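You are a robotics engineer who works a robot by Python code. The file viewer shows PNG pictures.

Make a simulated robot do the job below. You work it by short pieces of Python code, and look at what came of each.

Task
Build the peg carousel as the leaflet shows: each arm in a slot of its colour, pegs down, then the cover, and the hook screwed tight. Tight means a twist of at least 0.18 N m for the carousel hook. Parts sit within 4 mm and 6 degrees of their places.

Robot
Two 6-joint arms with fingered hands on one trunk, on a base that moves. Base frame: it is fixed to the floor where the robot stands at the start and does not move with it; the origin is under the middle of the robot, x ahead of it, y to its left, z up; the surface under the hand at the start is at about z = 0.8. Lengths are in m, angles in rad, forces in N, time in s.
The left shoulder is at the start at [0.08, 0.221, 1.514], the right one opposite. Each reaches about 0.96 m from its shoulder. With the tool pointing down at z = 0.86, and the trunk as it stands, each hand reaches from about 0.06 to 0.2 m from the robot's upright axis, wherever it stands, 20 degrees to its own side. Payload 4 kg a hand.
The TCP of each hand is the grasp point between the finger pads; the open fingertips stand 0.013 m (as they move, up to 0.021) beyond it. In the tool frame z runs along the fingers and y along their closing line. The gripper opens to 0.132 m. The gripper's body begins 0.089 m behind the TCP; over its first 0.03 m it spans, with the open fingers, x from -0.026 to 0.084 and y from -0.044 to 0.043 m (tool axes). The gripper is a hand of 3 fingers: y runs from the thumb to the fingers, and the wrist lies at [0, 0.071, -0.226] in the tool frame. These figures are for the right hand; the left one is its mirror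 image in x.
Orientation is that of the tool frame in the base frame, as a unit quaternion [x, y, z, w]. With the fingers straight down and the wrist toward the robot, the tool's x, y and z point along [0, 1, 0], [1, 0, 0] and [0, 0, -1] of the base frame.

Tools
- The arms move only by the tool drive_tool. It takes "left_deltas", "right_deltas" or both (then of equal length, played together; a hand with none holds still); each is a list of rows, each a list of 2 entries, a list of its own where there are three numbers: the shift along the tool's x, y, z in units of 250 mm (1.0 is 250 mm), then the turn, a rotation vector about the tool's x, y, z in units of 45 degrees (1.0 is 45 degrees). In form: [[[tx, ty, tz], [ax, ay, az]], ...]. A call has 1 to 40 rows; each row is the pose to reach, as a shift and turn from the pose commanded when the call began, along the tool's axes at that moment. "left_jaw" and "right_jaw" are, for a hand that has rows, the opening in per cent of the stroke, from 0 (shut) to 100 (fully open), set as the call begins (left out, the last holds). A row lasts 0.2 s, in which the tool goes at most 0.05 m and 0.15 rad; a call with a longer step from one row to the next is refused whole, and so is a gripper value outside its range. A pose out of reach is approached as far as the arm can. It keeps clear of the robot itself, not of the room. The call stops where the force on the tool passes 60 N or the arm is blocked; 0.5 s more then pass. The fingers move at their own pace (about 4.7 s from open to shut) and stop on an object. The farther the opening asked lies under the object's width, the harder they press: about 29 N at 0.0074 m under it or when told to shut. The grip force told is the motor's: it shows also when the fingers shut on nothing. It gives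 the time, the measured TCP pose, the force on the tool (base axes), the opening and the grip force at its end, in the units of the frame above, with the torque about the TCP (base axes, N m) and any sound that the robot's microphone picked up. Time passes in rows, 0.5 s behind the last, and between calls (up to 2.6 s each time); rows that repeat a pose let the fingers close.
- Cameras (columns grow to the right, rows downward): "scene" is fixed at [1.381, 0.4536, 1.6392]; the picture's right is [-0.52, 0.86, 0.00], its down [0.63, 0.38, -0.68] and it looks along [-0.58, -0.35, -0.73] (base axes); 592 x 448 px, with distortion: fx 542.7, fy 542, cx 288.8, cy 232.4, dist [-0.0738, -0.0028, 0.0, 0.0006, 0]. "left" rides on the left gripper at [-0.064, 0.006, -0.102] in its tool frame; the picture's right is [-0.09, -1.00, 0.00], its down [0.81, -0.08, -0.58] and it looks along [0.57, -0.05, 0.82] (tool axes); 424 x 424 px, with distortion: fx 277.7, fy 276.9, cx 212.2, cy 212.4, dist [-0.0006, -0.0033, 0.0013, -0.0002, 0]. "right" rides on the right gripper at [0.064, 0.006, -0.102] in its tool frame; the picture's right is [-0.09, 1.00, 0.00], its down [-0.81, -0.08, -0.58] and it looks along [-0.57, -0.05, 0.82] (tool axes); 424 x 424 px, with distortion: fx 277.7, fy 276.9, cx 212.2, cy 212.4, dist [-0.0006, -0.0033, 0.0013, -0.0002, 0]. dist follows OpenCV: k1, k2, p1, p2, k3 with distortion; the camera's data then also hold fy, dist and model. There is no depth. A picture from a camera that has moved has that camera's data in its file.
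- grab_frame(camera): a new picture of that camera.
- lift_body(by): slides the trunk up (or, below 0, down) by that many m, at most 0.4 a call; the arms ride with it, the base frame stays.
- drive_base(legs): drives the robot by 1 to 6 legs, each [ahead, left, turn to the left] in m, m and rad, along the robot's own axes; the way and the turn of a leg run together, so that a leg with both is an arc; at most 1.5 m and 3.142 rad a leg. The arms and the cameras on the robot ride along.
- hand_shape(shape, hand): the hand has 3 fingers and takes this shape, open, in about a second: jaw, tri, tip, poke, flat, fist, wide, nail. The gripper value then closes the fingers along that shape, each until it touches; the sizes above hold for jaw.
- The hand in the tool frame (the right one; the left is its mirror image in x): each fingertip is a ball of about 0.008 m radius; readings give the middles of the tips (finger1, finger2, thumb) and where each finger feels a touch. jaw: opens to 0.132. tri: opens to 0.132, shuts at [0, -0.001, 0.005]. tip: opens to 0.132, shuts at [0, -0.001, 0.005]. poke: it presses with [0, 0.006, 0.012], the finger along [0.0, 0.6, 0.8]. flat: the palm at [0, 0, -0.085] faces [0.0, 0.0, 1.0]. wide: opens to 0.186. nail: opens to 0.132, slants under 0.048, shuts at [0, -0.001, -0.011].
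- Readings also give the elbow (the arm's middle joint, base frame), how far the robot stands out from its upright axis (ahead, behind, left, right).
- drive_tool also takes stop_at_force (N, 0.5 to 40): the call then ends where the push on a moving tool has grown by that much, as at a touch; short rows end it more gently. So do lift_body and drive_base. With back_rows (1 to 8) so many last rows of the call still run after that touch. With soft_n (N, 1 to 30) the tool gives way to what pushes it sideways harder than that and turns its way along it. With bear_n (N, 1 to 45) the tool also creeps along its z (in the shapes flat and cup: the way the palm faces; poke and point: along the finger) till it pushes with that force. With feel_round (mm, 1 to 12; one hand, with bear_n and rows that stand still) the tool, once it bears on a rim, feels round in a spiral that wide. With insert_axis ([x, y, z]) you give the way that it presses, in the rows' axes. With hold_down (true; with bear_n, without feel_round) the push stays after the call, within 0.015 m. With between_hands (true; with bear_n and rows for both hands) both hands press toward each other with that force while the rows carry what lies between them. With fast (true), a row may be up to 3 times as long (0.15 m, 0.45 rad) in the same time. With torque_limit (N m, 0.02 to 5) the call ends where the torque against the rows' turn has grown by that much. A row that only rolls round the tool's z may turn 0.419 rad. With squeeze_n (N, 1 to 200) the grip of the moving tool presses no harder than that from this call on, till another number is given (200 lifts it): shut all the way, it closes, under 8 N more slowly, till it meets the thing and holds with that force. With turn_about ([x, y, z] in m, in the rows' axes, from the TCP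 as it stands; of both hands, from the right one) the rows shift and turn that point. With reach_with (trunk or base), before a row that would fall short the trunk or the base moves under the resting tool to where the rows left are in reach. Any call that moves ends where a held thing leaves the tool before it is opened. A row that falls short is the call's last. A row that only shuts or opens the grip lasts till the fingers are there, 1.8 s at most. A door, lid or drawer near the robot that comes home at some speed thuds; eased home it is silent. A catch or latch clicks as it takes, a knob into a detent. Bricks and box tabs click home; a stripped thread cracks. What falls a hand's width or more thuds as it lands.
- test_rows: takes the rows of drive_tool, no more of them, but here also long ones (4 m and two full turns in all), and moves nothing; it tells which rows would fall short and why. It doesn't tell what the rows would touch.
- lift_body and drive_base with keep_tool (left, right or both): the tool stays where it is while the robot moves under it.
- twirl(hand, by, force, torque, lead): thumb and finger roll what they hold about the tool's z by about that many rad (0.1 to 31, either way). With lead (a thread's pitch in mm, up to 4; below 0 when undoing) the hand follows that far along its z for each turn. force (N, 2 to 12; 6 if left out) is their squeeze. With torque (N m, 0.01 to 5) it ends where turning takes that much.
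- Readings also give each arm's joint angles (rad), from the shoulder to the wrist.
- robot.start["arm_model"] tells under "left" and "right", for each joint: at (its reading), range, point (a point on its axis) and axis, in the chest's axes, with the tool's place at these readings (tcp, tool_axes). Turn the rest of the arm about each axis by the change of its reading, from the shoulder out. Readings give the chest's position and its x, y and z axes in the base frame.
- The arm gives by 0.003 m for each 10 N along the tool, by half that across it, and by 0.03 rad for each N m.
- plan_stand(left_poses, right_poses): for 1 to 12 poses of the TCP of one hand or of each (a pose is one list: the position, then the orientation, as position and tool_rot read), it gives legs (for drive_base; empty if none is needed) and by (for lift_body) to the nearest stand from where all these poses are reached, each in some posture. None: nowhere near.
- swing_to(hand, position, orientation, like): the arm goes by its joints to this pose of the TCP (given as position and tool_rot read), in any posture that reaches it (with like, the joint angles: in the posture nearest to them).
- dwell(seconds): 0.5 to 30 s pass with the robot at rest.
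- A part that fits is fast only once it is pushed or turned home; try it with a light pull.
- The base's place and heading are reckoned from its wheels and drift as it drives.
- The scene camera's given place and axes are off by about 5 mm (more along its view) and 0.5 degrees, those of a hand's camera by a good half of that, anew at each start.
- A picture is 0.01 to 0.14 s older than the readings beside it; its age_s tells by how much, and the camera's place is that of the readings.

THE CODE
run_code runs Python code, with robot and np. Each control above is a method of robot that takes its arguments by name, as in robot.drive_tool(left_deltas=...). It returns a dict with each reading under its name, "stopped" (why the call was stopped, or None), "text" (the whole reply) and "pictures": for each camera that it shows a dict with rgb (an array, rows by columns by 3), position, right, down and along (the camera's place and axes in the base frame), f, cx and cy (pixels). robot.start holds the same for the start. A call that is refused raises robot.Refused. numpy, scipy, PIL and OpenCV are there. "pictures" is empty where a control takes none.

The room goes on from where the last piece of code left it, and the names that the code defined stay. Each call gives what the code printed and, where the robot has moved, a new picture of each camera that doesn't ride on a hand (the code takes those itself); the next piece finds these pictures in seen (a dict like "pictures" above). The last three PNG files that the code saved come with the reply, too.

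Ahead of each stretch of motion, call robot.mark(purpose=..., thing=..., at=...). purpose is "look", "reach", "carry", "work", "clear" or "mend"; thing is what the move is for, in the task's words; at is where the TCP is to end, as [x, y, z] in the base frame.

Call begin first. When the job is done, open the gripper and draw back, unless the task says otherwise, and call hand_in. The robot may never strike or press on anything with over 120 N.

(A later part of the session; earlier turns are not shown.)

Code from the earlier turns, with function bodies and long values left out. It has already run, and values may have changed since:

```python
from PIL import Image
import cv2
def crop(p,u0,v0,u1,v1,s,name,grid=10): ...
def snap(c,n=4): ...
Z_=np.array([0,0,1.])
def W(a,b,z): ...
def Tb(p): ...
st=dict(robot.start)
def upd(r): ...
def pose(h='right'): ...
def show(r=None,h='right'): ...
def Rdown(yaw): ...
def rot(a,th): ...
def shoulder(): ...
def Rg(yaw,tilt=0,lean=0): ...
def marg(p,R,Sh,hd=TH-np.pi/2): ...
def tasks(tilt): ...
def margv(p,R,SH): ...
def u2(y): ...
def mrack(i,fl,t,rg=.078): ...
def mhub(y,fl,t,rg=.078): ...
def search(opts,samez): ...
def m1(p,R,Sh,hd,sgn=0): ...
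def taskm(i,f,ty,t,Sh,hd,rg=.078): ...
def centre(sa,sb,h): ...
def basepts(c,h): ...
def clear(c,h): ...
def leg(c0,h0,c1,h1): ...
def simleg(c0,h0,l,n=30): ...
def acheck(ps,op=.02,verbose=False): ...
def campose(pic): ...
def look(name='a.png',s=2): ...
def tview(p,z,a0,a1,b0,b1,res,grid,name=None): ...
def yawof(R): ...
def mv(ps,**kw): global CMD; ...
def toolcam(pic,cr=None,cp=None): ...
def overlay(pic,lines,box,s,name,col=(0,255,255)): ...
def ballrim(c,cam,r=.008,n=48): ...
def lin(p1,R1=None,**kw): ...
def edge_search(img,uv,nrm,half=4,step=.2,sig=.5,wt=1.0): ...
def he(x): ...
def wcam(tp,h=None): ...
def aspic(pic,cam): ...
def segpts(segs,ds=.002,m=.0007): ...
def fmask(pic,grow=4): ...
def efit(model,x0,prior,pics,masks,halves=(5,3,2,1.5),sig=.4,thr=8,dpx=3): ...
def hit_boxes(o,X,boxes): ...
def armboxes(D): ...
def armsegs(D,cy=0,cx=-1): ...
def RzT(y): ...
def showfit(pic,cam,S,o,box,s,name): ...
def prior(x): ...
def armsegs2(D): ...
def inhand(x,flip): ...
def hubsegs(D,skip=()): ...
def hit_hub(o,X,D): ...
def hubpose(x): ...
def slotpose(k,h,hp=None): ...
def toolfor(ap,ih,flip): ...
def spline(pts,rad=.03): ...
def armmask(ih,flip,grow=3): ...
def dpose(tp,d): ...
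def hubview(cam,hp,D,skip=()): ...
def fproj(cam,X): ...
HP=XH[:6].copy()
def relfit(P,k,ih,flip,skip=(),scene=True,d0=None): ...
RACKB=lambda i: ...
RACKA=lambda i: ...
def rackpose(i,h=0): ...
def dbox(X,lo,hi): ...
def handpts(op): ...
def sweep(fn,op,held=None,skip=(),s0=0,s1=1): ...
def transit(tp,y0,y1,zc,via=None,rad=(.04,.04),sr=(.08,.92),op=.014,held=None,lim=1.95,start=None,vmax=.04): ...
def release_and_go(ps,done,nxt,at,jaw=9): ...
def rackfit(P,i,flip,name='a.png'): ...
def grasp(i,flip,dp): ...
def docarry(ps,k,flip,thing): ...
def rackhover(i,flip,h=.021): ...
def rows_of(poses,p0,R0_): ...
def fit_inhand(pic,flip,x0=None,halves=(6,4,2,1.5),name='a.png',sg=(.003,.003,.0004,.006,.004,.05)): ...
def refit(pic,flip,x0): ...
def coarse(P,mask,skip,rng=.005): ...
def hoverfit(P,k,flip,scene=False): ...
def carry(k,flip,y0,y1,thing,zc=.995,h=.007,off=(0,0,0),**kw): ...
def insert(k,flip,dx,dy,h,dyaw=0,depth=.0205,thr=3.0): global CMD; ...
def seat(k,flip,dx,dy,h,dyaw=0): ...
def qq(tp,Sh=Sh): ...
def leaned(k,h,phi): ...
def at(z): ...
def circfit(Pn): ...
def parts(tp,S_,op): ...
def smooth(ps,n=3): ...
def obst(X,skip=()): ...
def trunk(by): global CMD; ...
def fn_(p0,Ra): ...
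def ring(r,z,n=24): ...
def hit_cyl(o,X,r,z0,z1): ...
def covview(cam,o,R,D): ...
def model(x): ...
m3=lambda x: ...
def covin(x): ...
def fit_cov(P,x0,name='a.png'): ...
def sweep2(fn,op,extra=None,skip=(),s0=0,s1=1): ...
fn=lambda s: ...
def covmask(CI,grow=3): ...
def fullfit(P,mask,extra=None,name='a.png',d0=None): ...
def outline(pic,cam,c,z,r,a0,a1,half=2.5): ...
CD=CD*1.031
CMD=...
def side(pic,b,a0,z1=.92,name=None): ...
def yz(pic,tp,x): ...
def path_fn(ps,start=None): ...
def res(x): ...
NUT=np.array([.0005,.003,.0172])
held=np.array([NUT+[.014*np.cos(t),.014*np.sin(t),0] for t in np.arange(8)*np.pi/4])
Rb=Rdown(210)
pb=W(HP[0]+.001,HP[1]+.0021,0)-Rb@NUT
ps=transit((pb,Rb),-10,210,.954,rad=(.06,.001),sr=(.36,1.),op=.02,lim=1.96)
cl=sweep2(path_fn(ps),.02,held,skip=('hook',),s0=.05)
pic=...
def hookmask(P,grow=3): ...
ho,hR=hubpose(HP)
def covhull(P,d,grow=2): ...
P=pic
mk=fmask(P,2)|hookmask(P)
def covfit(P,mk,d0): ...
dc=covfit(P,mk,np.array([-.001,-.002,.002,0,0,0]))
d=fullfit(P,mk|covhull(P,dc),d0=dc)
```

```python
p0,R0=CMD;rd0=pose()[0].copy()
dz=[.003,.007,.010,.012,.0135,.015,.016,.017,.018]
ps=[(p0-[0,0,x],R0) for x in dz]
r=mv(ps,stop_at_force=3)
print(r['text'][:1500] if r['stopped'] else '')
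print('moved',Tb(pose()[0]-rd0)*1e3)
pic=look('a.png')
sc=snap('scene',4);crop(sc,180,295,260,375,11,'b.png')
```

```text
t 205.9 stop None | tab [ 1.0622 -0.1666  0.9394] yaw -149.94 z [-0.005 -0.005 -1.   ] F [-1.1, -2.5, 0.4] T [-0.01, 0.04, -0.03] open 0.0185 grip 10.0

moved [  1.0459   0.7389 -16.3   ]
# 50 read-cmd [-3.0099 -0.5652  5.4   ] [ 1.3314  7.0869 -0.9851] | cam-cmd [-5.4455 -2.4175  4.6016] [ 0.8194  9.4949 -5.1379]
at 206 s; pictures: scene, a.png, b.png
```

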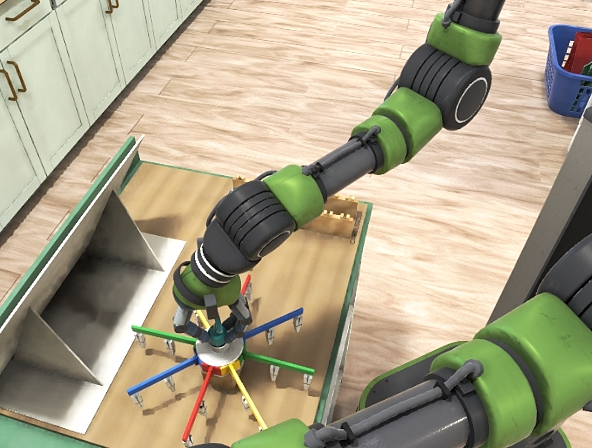

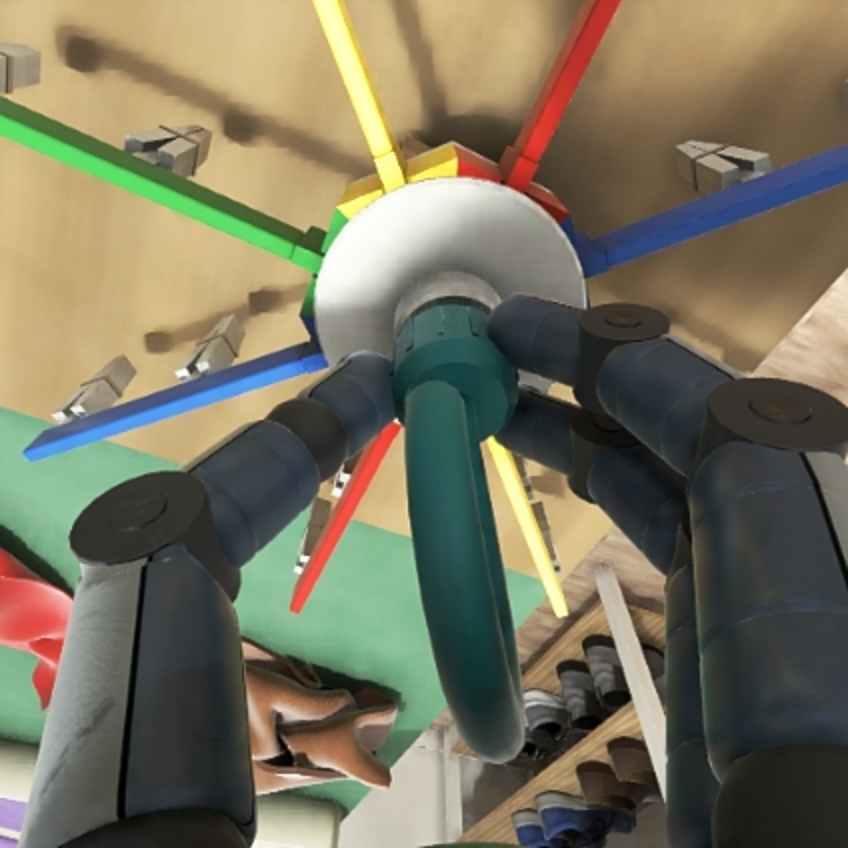

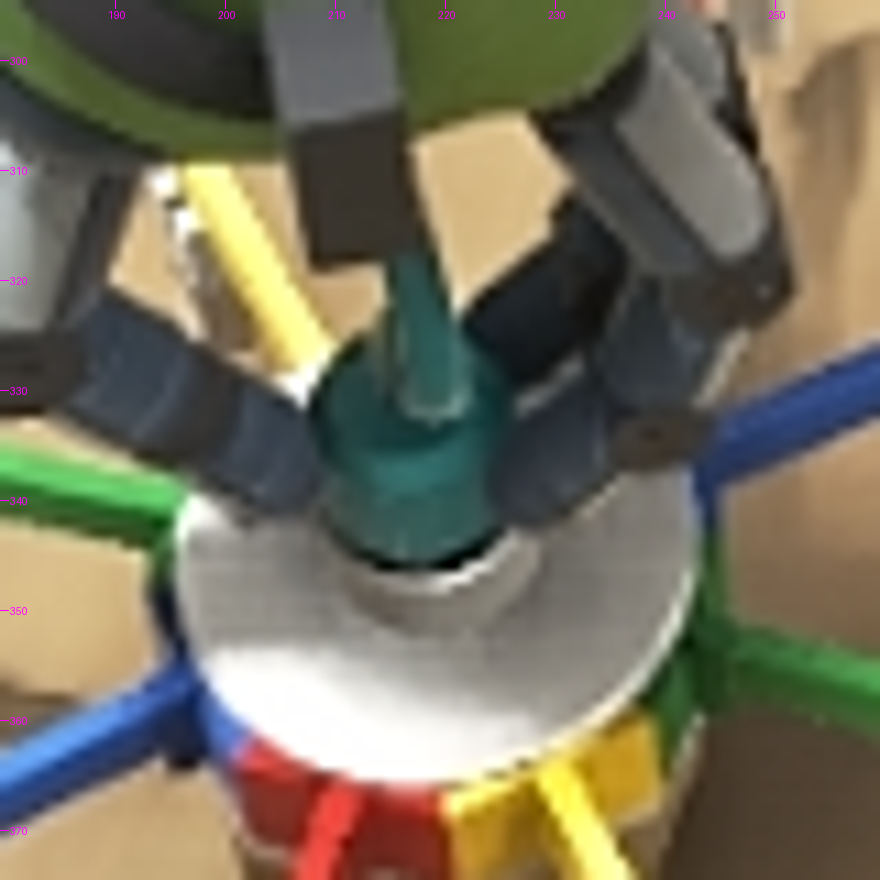

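```python
def meas(P,d0,show_=True):
    mk=fmask(P,2)|hookmask(P)
    d=fullfit(P,mk|covhull(P,d0),d0=np.array(d0,float))
    p,R=dpose(P['cmd'],d);print('bolt top in tool',R.T@(ho+hR[:,2]*.0283-p)*1e3,'axis',R.T@-hR[:,2],'gap',(R.T@(ho+hR[:,2]*CD[3]-p))[2]*1e3-NUT[2]*1e3);return d
d=meas(pic,[-.0008,-.0015,.005,0,0,0])
crop(pic,170,115,280,235,8,'b.png')
print({k:v for k,v in r.items() if k.startswith('right') or 'sound' in k})
```

```text
fit pts [388] med px 0.151
dpose [-1.9798 -2.1089  3.453   5.9909 -2.6362  7.6624] [0.1599 0.1772 0.2432 3.8557 2.5489 1.8527] 
arms pitch [ -37.7769  -42.8137  -25.     -124.8332  -30.1947  -29.0837 -112.5668  -37.8326] 
arms yaw [ -1.2677  -2.5719  -0.     -24.5095  -0.6295   5.9564  31.1845  -3.3622]
bolt top in tool [-0.2354  2.5916 12.3984] axis [0.0003 0.0061 1.    ] gap 6.280542101838712
{'right_position': [1.0667, 0.1345, 0.9394], 'right_tool_rot': [-0.392, 0.92, -0.002, -0.003], 'right_force': [-1.1, -2.5, 0.4], 'right_torque': [-0.01, 0.04, -0.03], 'right_opening': 0.0185, 'right_grip_force': 10.0, 'right_shape': 'jaw', 'right_fingertips': [[0.0117, 0.0195, 0.0053], [-0.012, 0.0185, 0.004], [0.0002, -0.0168, 0.0035]], 'right_touch': [[0.0087, 0.0152, 0.0049], [-0.0095, 0.0126, 0.0048], [0.0004, -0.0106, 0.004]], 'right_joint angles': [-0.251, 0.173, 0.0, 1.349, -0.361, -0.901, -2.576], 'right_elbow': [0.6907, 0.2956, 1.2214], "right joints allow a turn about the tool's z of": [5.76, -0.175]}
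at 206 s; pictures: a.png, b.png
```

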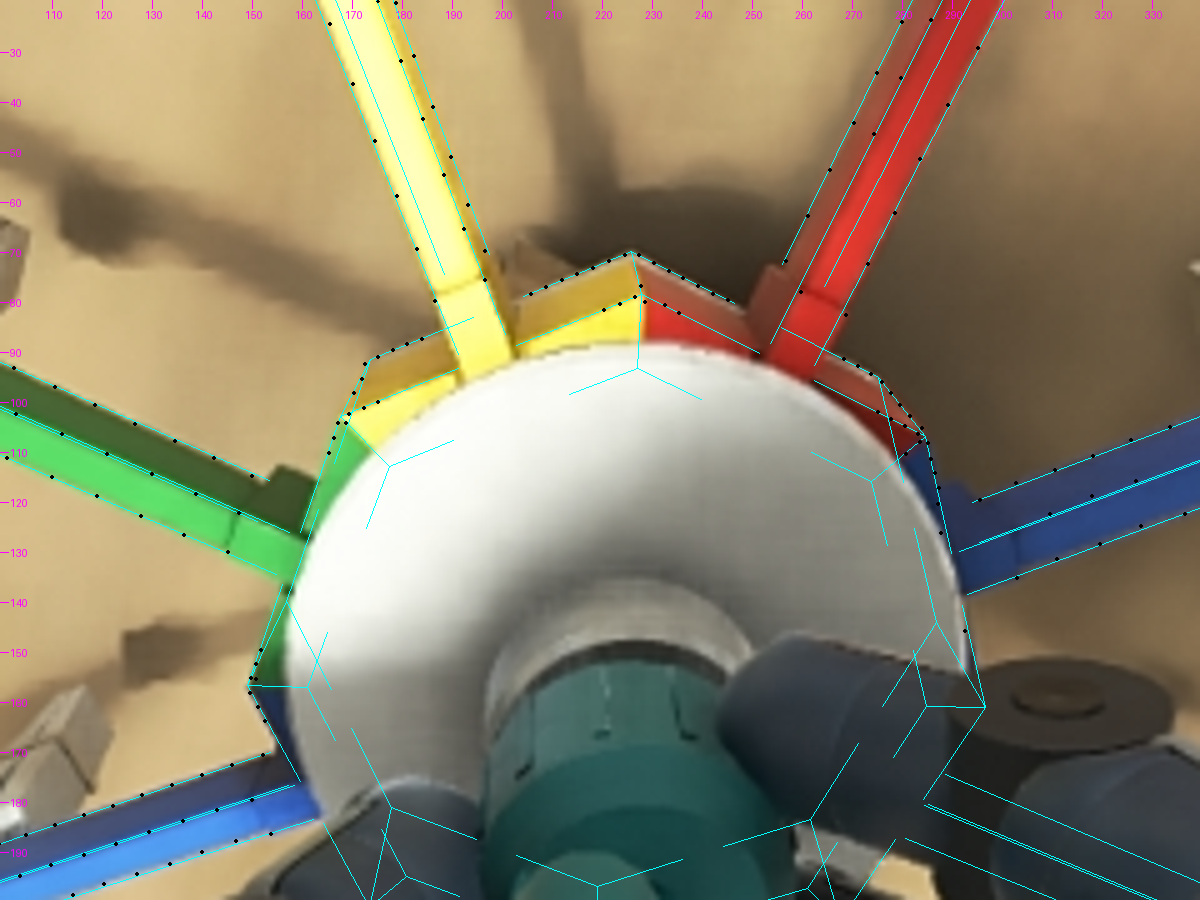

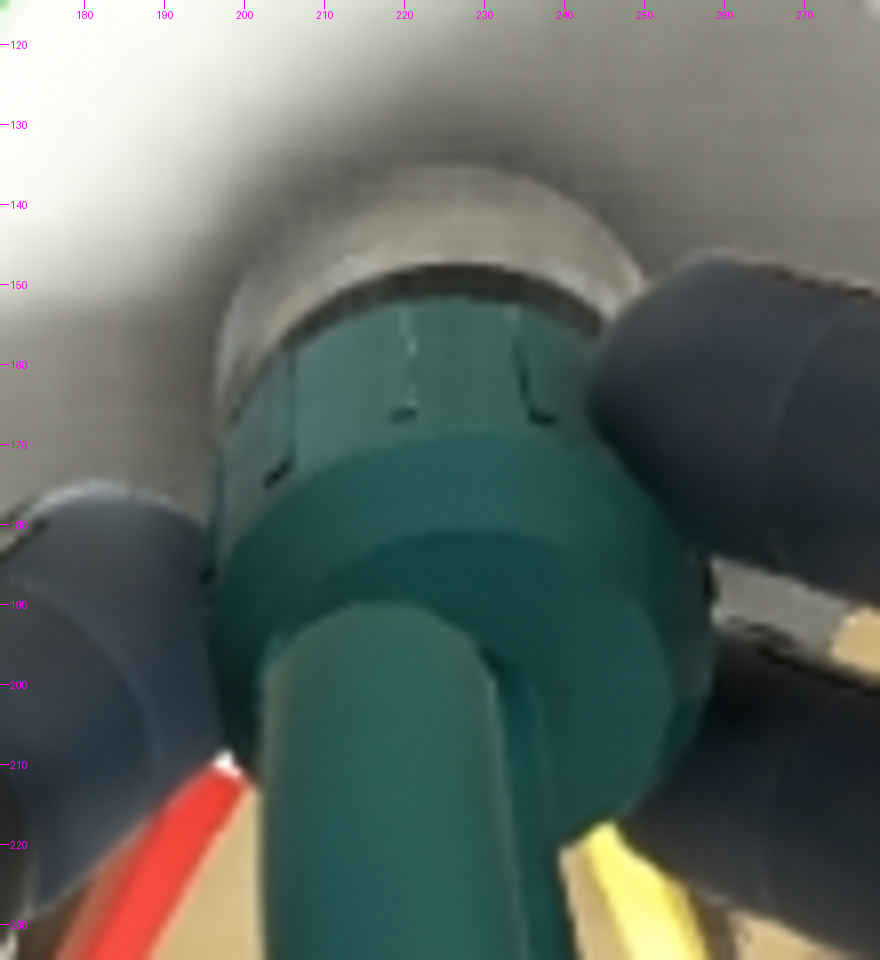

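```python
AX=np.array([.0002,.0028,0])
def turn(deg,step=.3,dz=0,jaw=None,pre=0,post=0,acc=.4,**kw):
    "roll about the nut's axis; deg>0 is clockwise from above"
    global CMD
    a=np.radians(deg);L=abs(a)/step;n=1
    while True:
        v=np.array([min(1,acc*(i+1),acc*(n-i)) for i in range(n)])
        if v.sum()>=L: break
        n+=1
    f=np.r_[[0]*pre,np.cumsum(v)/v.sum(),[1]*post]
    rows=[[[0,0,float(dz*x/.25)],[0,0,float(a*x/(np.pi/4))]] for x in f]
    pa,Ra=pose();k=dict(right_deltas=rows,turn_about=AX.tolist(),**kw)
    if jaw is not None: k['right_jaw']=jaw
    r=upd(robot.drive_tool(**k));show();pb_,Rb_=pose()
    got=np.radians((yawof(Ra)-yawof(Rb_))%360) if a>0 else -np.radians((yawof(Rb_)-yawof(Ra))%360)
    ang=a if not r['stopped'] else got
    R1=CMD[1]@rot(Z_,ang);p1=CMD[0]+CMD[1]@AX-R1@AX
    p1[2]+=(pb_[2]-pa[2]) if ('bear_n' in kw or r['stopped']) else -dz
    CMD=(p1,R1)
    print('  turned',round(np.degrees(got),1),'dz',round((pb_[2]-pa[2])*1e3,1),'axis at',Tb(pb_+Rb_@AX),'tips',r['right_fingertips'],{k:v for k,v in r.items() if 'sound' in k or 'mean' in k and 'right' in k or k.startswith('stopped ')})
    return r
robot.mark(purpose='work',thing='hook',at=W(HP[0],HP[1],.932).tolist())
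print(Tb(pose()[0]+pose()[1]@AX))
try:
    r=turn(110,step=.2,pre=2,bear_n=3,torque_limit=.15)
except robot.Refused as e:
    print('refused',e)
    r=turn(110,step=.14,pre=2,bear_n=3,torque_limit=.15)
print(r['text'][:2500])
pic=look('a.png')
sc=snap('scene',4);crop(sc,180,295,260,375,11,'b.png')
```

```text
[ 1.0606 -0.1643  0.9394]
t 209.2 stop None | tab [ 1.0566 -0.1653  0.9387] yaw 100.15 z [-0.003 -0.011 -1.   ] F [-1.7, -0.1, 3.3] T [0.03, -0.01, 0.03] open 0.0186 grip 9.7
  turned 109.9 dz -0.7 axis at [ 1.0593 -0.1646  0.9387] tips [[0.0113, 0.0179, 0.0052], [-0.012, 0.0181, 0.0047], [0.0002, -0.0168, 0.0035]] {}
clock: 209.2
left_position: [1.378, 0.3442, 1.0555]
left_tool_rot: [0.853, 0.46, 0.118, 0.218]
left_force: [-1.6, 0.0, 0.1]
left_torque: [0.0, 0.0, 0.0]
left_opening: 0.1318
left_grip_force: 0.1
left_shape: jaw
left_fingertips: [[-0.0116, 0.074, 0.0047], [0.0121, 0.073, 0.0048], [-0.0003, -0.0747, 0.0037]]
left_joint angles: [0.0, 0.641, 0.0, 0.993, 0.0, -1.831, 0.0]
left_elbow: [1.051, 0.5626, 1.3084]
right_position: [1.061, 0.1342, 0.9387]
right_tool_rot: [0.528, 0.849, -0.005, 0.003]
right_force: [-1.7, -0.1, 3.3]
right_torque: [0.03, -0.01, 0.03]
right_opening: 0.0186
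right_grip_force: 9.7
right_shape: jaw
right_fingertips: [[0.0113, 0.0179, 0.0052], [-0.012, 0.0181, 0.0047], [0.0002, -0.0168, 0.0035]]
right_touch: [[0.0084, 0.0143, 0.0048], [-0.009, 0.0131, 0.0053], [0.0014, -0.0108, 0.0046]]
right_joint angles: [-0.286, 0.545, 0.0, 0.789, -0.485, -1.847, -0.759]
right_elbow: [0.8132, 0.2642, 1.2856]
right joints allow a turn about the tool's z of: [3.84, -2.094]
trunk travel left (down, up): [-0.836, 0.004]
robot x, y, heading: [0.6486, 0.557, -0.578]
stands out: [0.807, 0.29, 0.293, 0.309]
chest position: [0.653, 0.5558, 1.5829]
chest axes: [[0.8363, -0.5482, -0.003], [0.5482, 0.8363, -0.0004], [0.0027, -0.0013, 1.0]]
# 51 read-cmd [-4.2736 -0.9144  5.4   ] [  5.3111 -10.3849  -2.5197] | cam-cmd [-4.5432 -1.4191  4.7141] [ 4.3228 -7.5788 -6.0963]
at 209 s; pictures: scene, a.png, b.png
```

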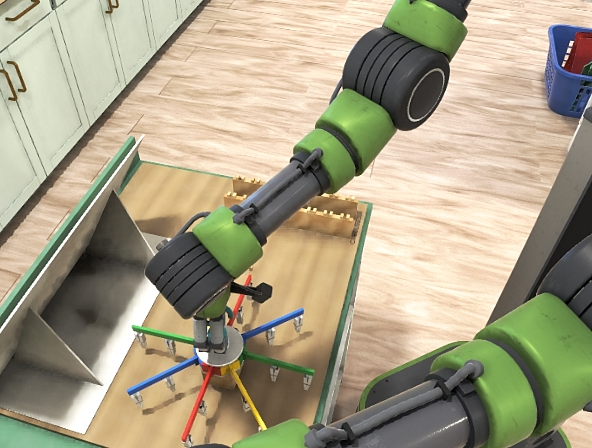

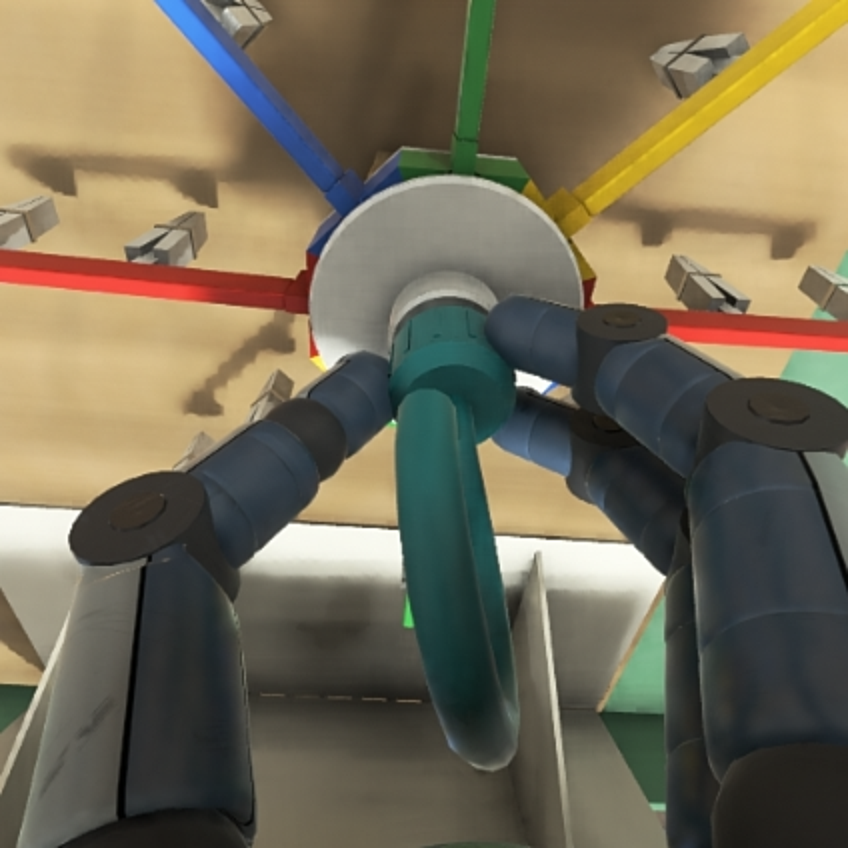

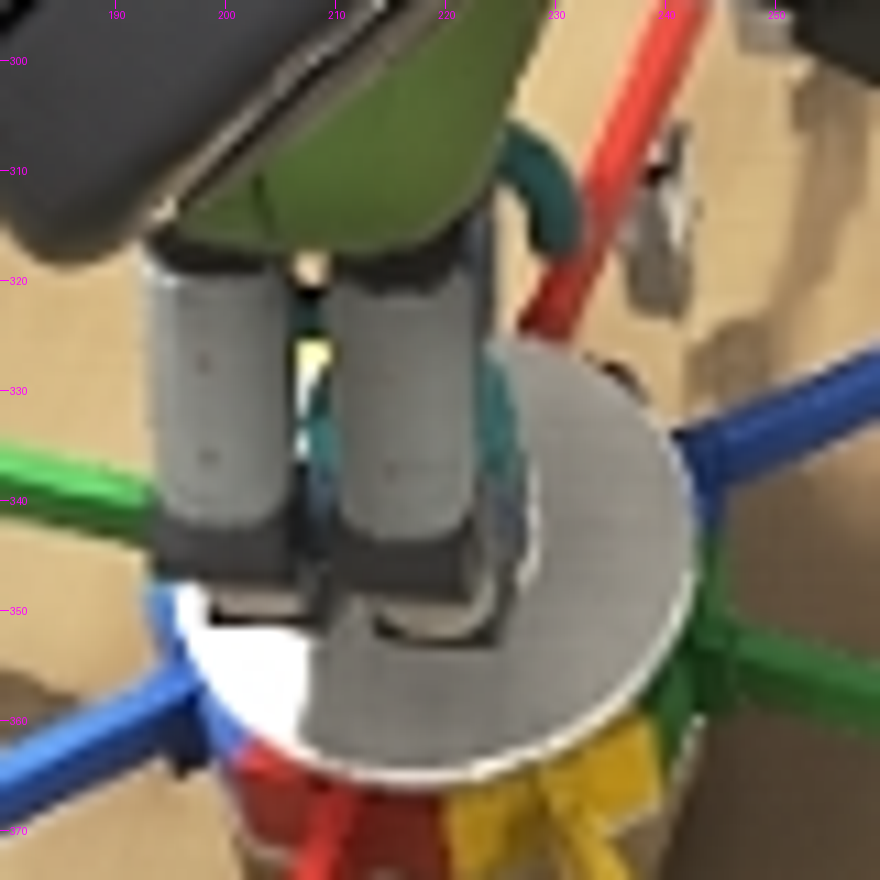

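```python
r=turn(212,step=.25,bear_n=3,torque_limit=.15)
pic=look('a.png')
sc=snap('scene',4);crop(sc,180,295,260,375,11,'b.png')
mk=fmask(pic,2)|hookmask(pic);d0=np.array([-.001,-.002,.003,0,0,0])
d=fullfit(pic,mk|covhull(pic,d0),d0=d0,name='c.png')
p,R=dpose(pic['cmd'],d);print('bolt top in tool',R.T@(ho+hR[:,2]*.0283-p)*1e3)
```

```text
t 213.2 stop None | tab [ 1.0625 -0.1654  0.9385] yaw -112.1 z [ 0.006  0.001 -1.   ] F [-2.8, -1.2, 4.3] T [-0.02, 0.03, 0.05] open 0.0186 grip 10.0
  turned 212.2 dz -0.2 axis at [ 1.0598 -0.1646  0.9385] tips [[0.0113, 0.0179, 0.0052], [-0.012, 0.0181, 0.0047], [0.0002, -0.0168, 0.0035]] {}
# 52 read-cmd [-3.775  -0.8737  5.4   ] [ 5.5049 -3.1164  1.7456] | cam-cmd [-4.4903 -1.0274  3.4085] [ 2.7715  1.6972 -0.8759]
fit pts [360] med px 0.151
dpose [-1.5931 -2.3993  2.3738  4.9135 -4.8448 -3.3391] [0.1599 0.1382 0.2045 3.7788 2.6651 1.6817] 
arms pitch [-25.5622 -44.5098 -48.1241 -25.     -40.9163 -28.8578 -28.6601 -95.3318] 
arms yaw [-4.6916 -1.1228  1.4392 -0.     -2.2075 11.519   4.0653 14.4691]
bolt top in tool [-0.0921  2.7936 10.4208]
at 213 s; pictures: scene, a.png, b.png, c.png
```

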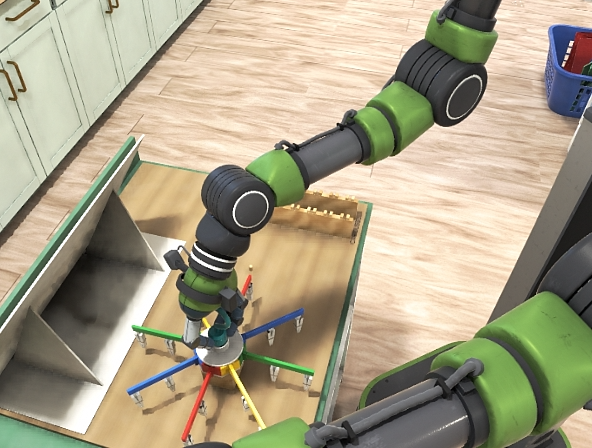

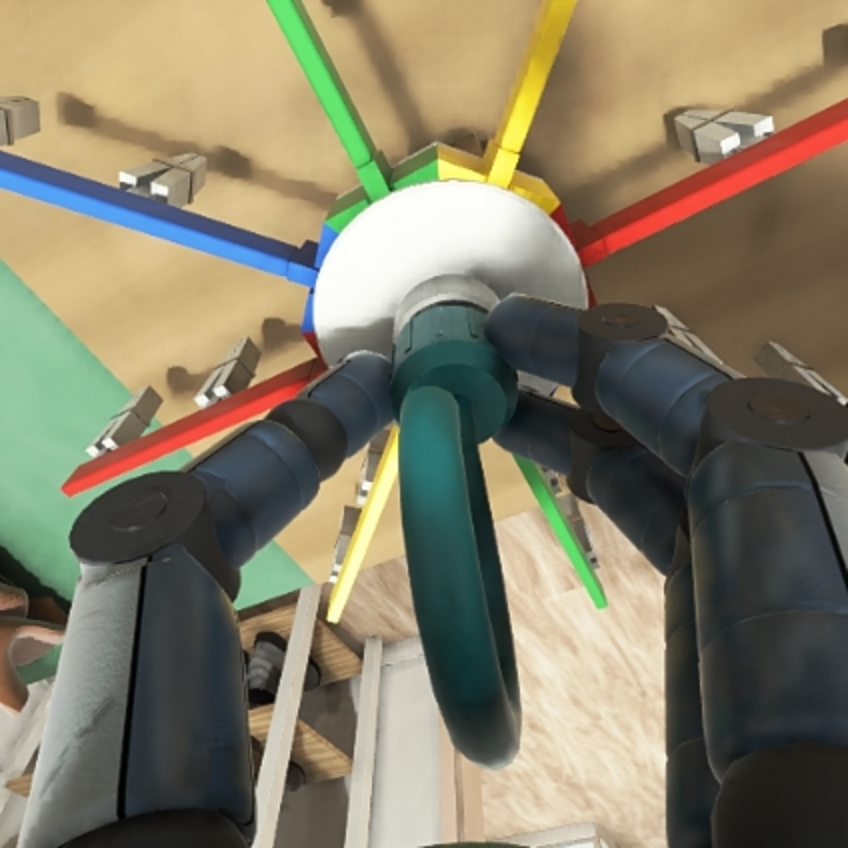

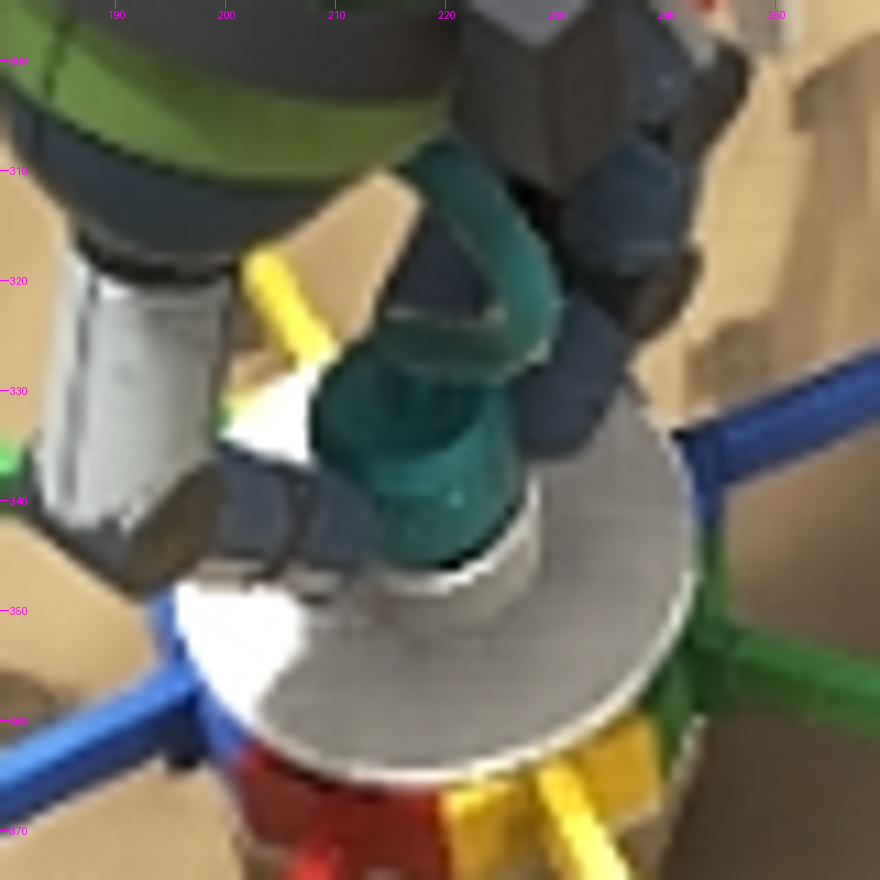

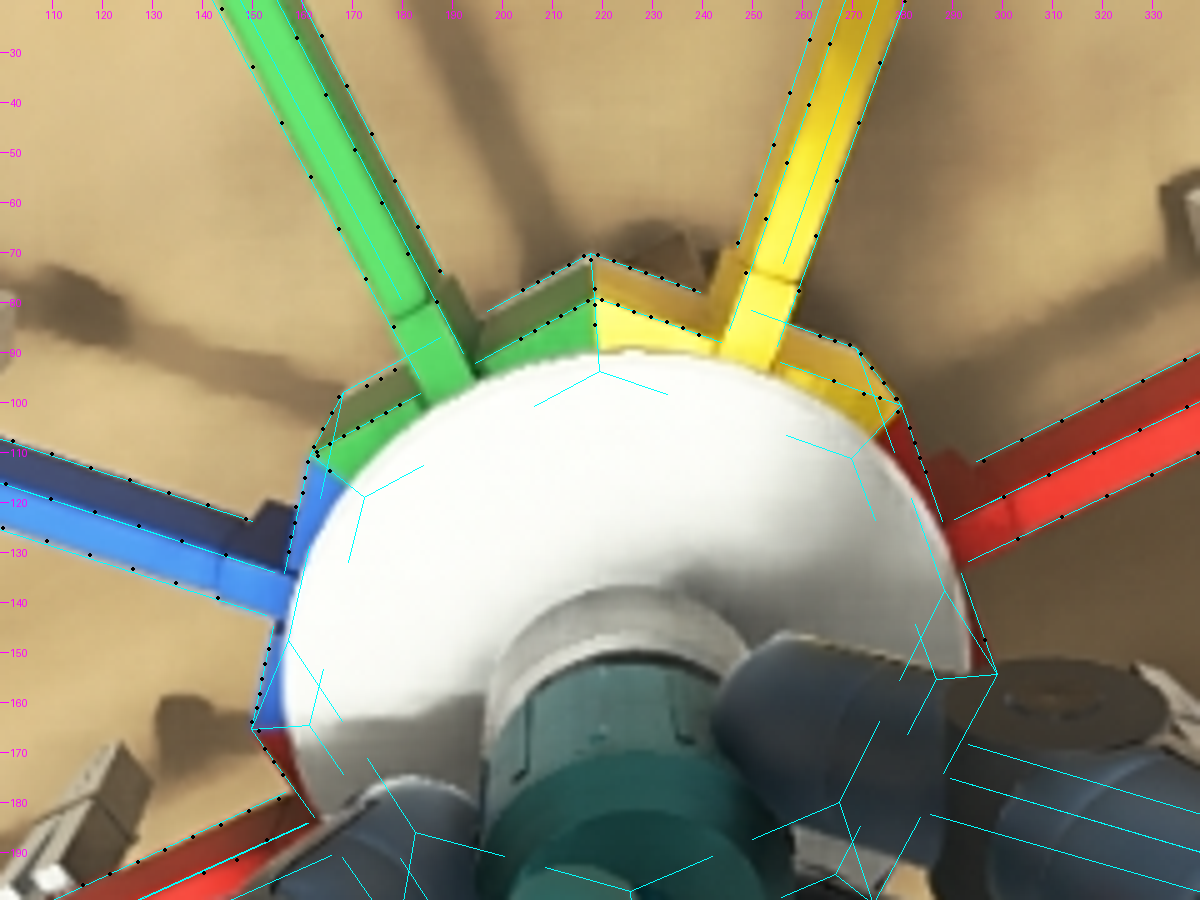

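```python
r=turn(-322,step=.38,pre=1,jaw=35,dz=-.0005,torque_limit=.15)
pic=look('a.png')
sc=snap('scene',4);crop(sc,180,295,260,375,11,'b.png')
crop(pic,170,115,280,235,8,'c.png')
```

```text
t 219.1 stop None | tab [ 1.0605 -0.1664  0.9376] yaw -149.94 z [ 0.001 -0.006 -1.   ] F [-0.4, -0.4, 0.6] T [0.01, 0.02, 0.01] open 0.0475 grip 0.1
  turned -322.2 dz -0.9 axis at [ 1.059  -0.1641  0.9376] tips [[0.0112, 0.0307, 0.0055], [-0.0114, 0.0316, 0.0053], [-0.0005, -0.0318, 0.0047]] {}
# 53 read-cmd [-4.6304 -0.4097  4.    ] [ 5.5208  2.3491 -0.9851] | cam-cmd [-4.6652 -1.7637  2.9605] [ 5.8587  5.9041 -1.7322]
at 219 s; pictures: scene, a.png, b.png, c.png
```

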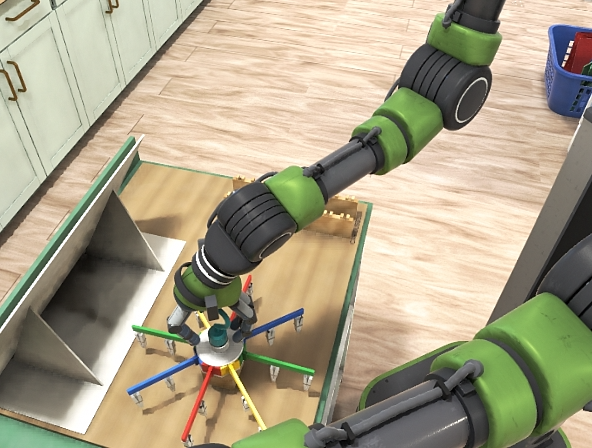

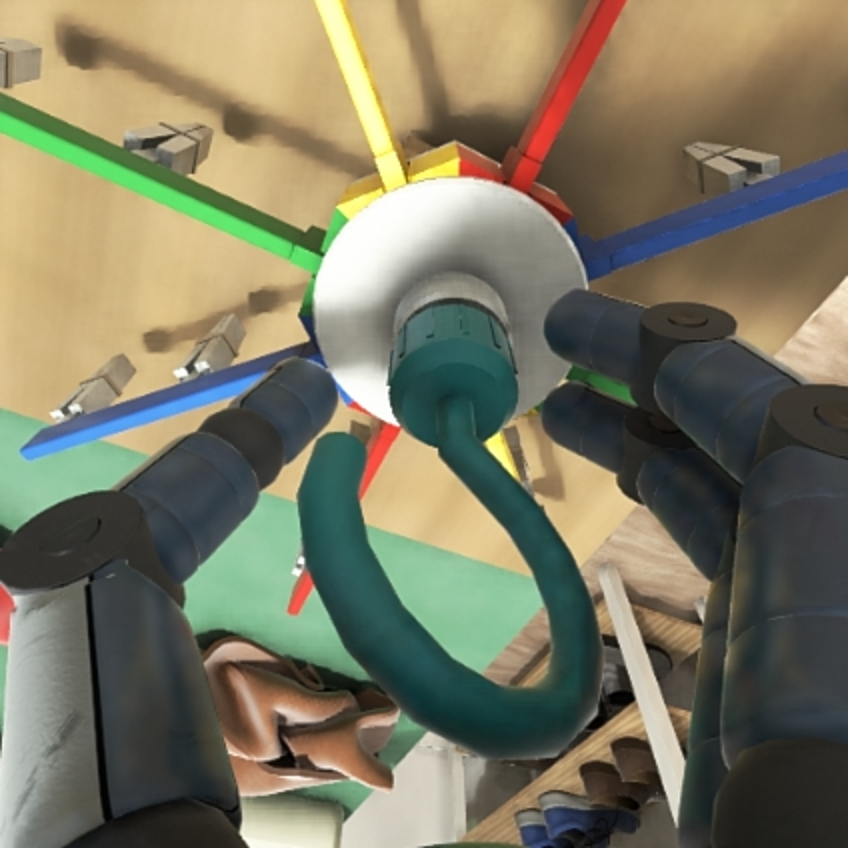

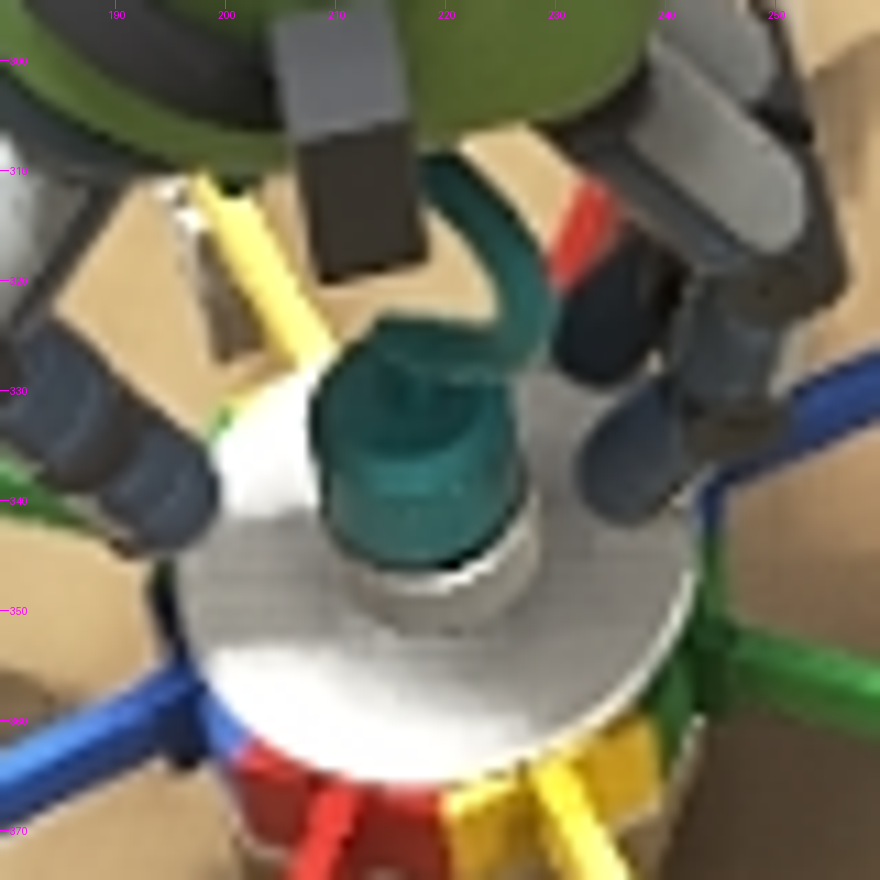

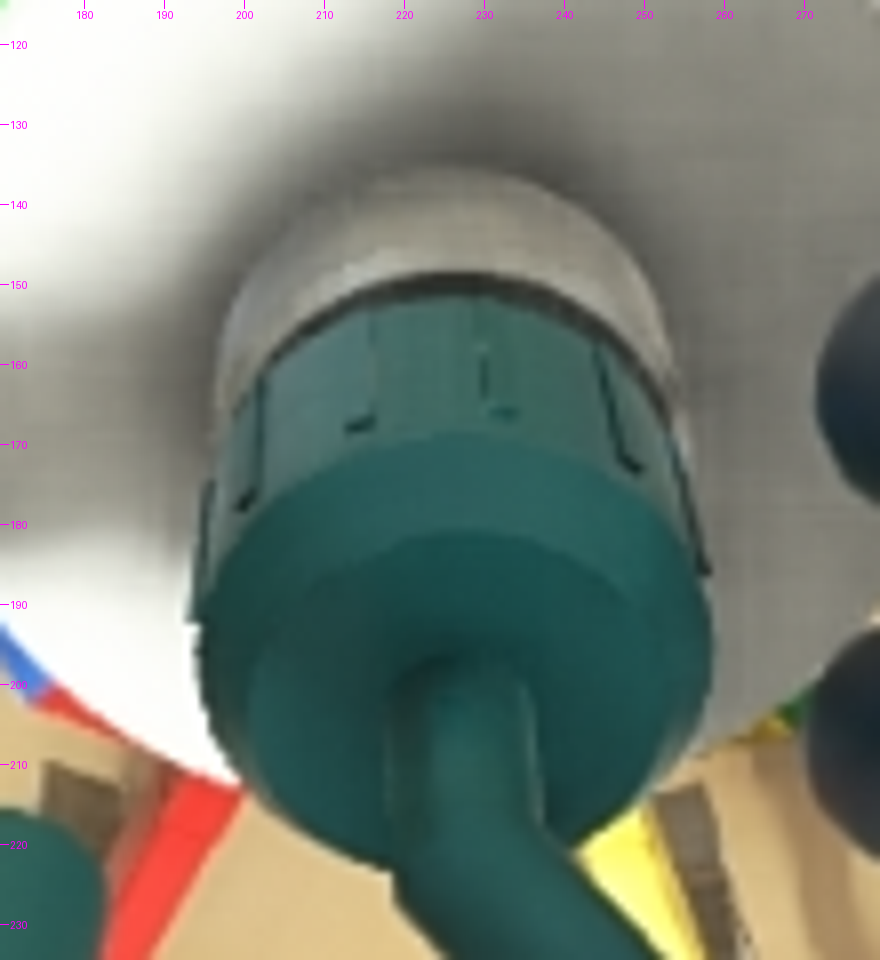

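```python
r=mv([CMD],jaw=0,squeeze_n=10);print(r['right_fingertips'],r.get('right_touch'))
r=turn(322,step=.25,dz=.0012,torque_limit=.14)
pic=look('a.png')
sc=snap('scene',4);crop(sc,180,295,260,375,11,'b.png')
crop(pic,170,115,280,235,8,'c.png')
```

```text
t 220.9 stop None | tab [ 1.0606 -0.1667  0.9375] yaw -149.94 z [ 0.002 -0.004 -1.   ] F [-0.3, -0.9, 0.0] T [-0.01, 0.02, 0.08] open 0.021 grip 10.1
[[0.0119, 0.02, 0.0047], [-0.012, 0.0183, 0.0054], [0.0001, -0.0169, 0.0034]] [[0.0068, 0.0167, 0.0046], [-0.0089, 0.0134, 0.0047], [0.0009, -0.0107, 0.0029]]
t 226.5 stop None | tab [ 1.0621 -0.166   0.936 ] yaw -111.53 z [-0.003 -0.004 -1.   ] F [-0.1, 0.4, -0.5] T [0.01, 0.01, 0.0] open 0.0209 grip 9.5
  turned 321.6 dz -1.5 axis at [ 1.0595 -0.1651  0.936 ] tips [[0.0123, 0.0191, 0.0054], [-0.0113, 0.0183, 0.0053], [0.0, -0.0174, 0.0022]] {}
# 54 read-cmd [-4.1335 -1.3947  3.6   ] [-1.1937  4.3087 -8.2117] | cam-cmd [-4.8512 -1.6962  4.8489] [-3.767   6.7577 -9.5389]
at 227 s; pictures: scene, a.png, b.png, c.png
```

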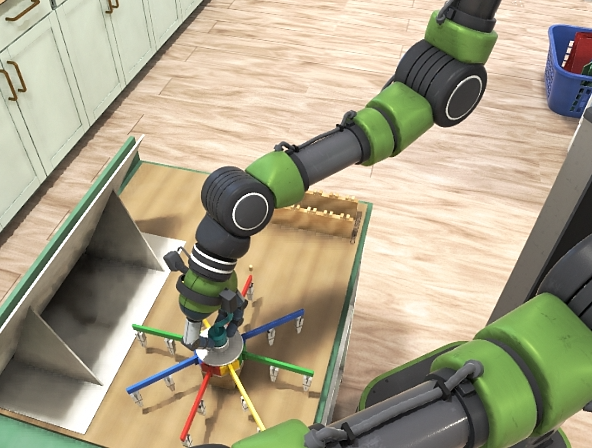

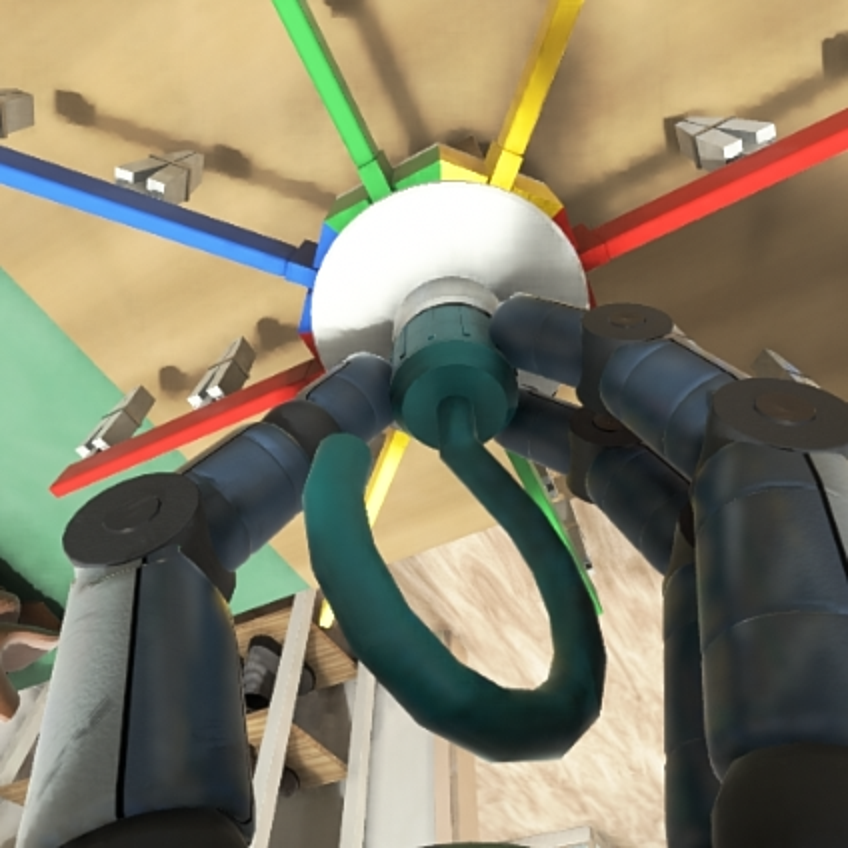

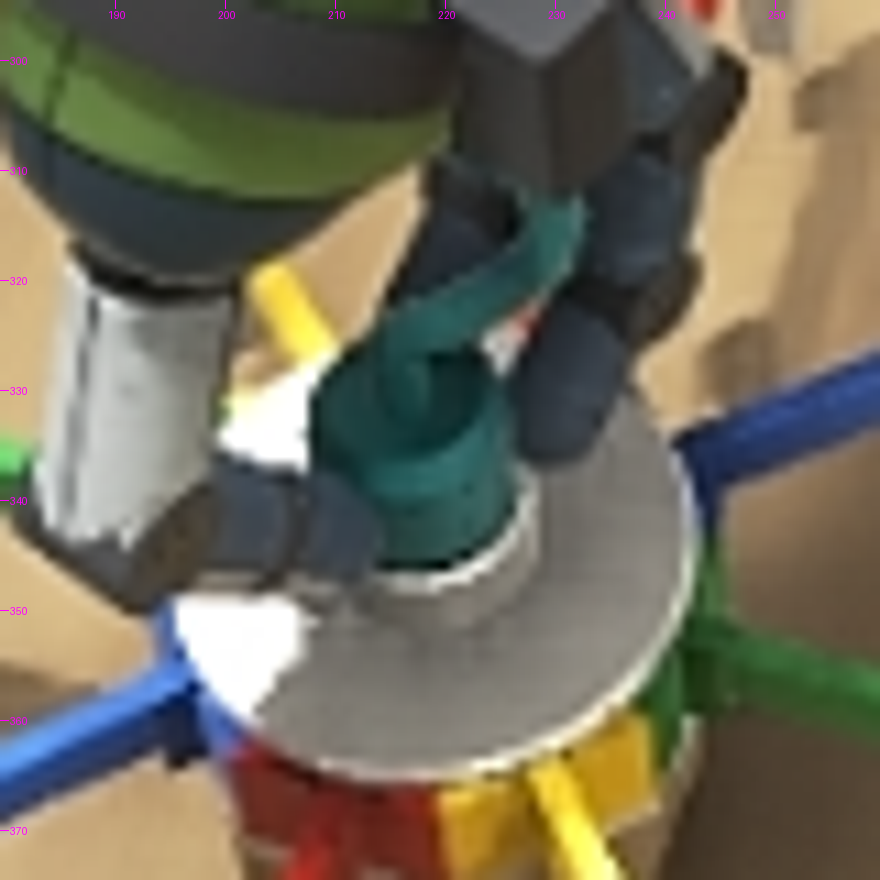

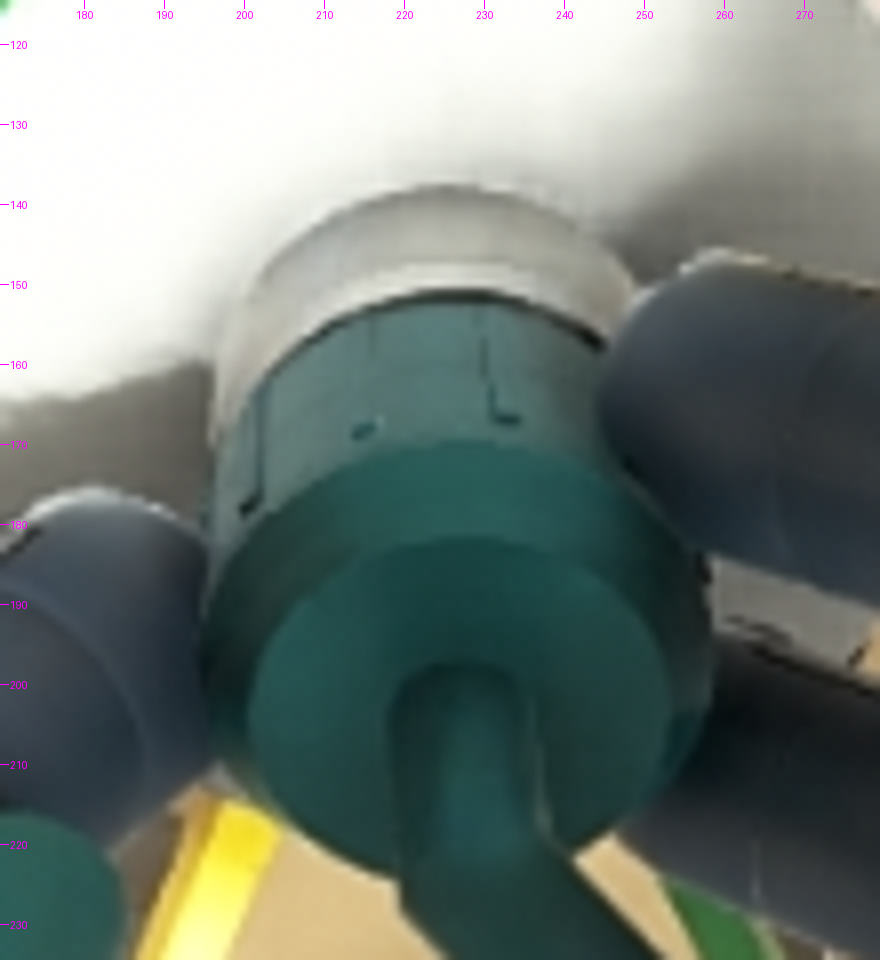

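```python
r=turn(-322,step=.38,pre=1,jaw=34,dz=0,torque_limit=.15)
if not r['stopped']:
    r=mv([CMD],jaw=0,squeeze_n=12);print(r['right_fingertips'],r.get('right_touch'))
    pA=look(None)
    r=turn(322,step=.17,dz=.0012,torque_limit=.15)
pic=look('a.png')
sc=snap('scene',4);crop(sc,180,295,260,375,11,'b.png')
Image.fromarray(np.hstack([pA['rgb'][100:400,130:330],pic['rgb'][100:400,130:330]])).resize((1200,900),Image.BICUBIC).save('c.png')
```

```text
t 231.5 stop None | tab [ 1.0612 -0.1671  0.9357] yaw -150.05 z [ 0.001 -0.008 -1.   ] F [-0.2, 0.9, 1.1] T [0.0, 0.01, 0.01] open 0.0441 grip 0.0
  turned -321.5 dz -0.3 axis at [ 1.0596 -0.1648  0.9357] tips [[0.0123, 0.0299, 0.0053], [-0.0118, 0.0297, 0.0042], [0.0005, -0.0306, 0.004]] {}
t 233.6 stop None | tab [ 1.061  -0.1668  0.9352] yaw -150.2 z [ 0.    -0.004 -1.   ] F [-0.2, 1.2, 0.6] T [0.01, 0.02, 0.01] open 0.0202 grip 12.0
[[0.0119, 0.0191, 0.0049], [-0.0121, 0.0179, 0.0055], [-0.0002, -0.0175, 0.0029]] [[0.0072, 0.0149, 0.0056], [-0.01, 0.0133, 0.0046], [0.0016, -0.0118, 0.0027]]
# 55 read-cmd [-4.2054 -0.7405  2.8   ] [3.68   1.5659 3.478 ] | cam-cmd [-5.0705 -2.4925  1.8421] [3.5976 4.392  0.0005]
t 241.6 stop None | tab [ 1.0633 -0.1655  0.9345] yaw -112.02 z [ 0.002 -0.004 -1.   ] F [-0.5, -1.1, 0.2] T [0.0, 0.01, 0.05] open 0.02 grip 11.6
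  turned 321.8 dz -0.7 axis at [ 1.0606 -0.1646  0.9345] tips [[0.0114, 0.0177, 0.005], [-0.0121, 0.0179, 0.0055], [-0.0002, -0.0175, 0.0029]] {}
# 56 read-cmd [-2.9509 -0.9034  3.3   ] [2.9688 2.6778 0.26  ] | cam-cmd [-4.567  -1.3778  1.5671] [ 2.5308  5.4633 -2.6745]
at 242 s; pictures: scene, a.png, b.png, c.png
```

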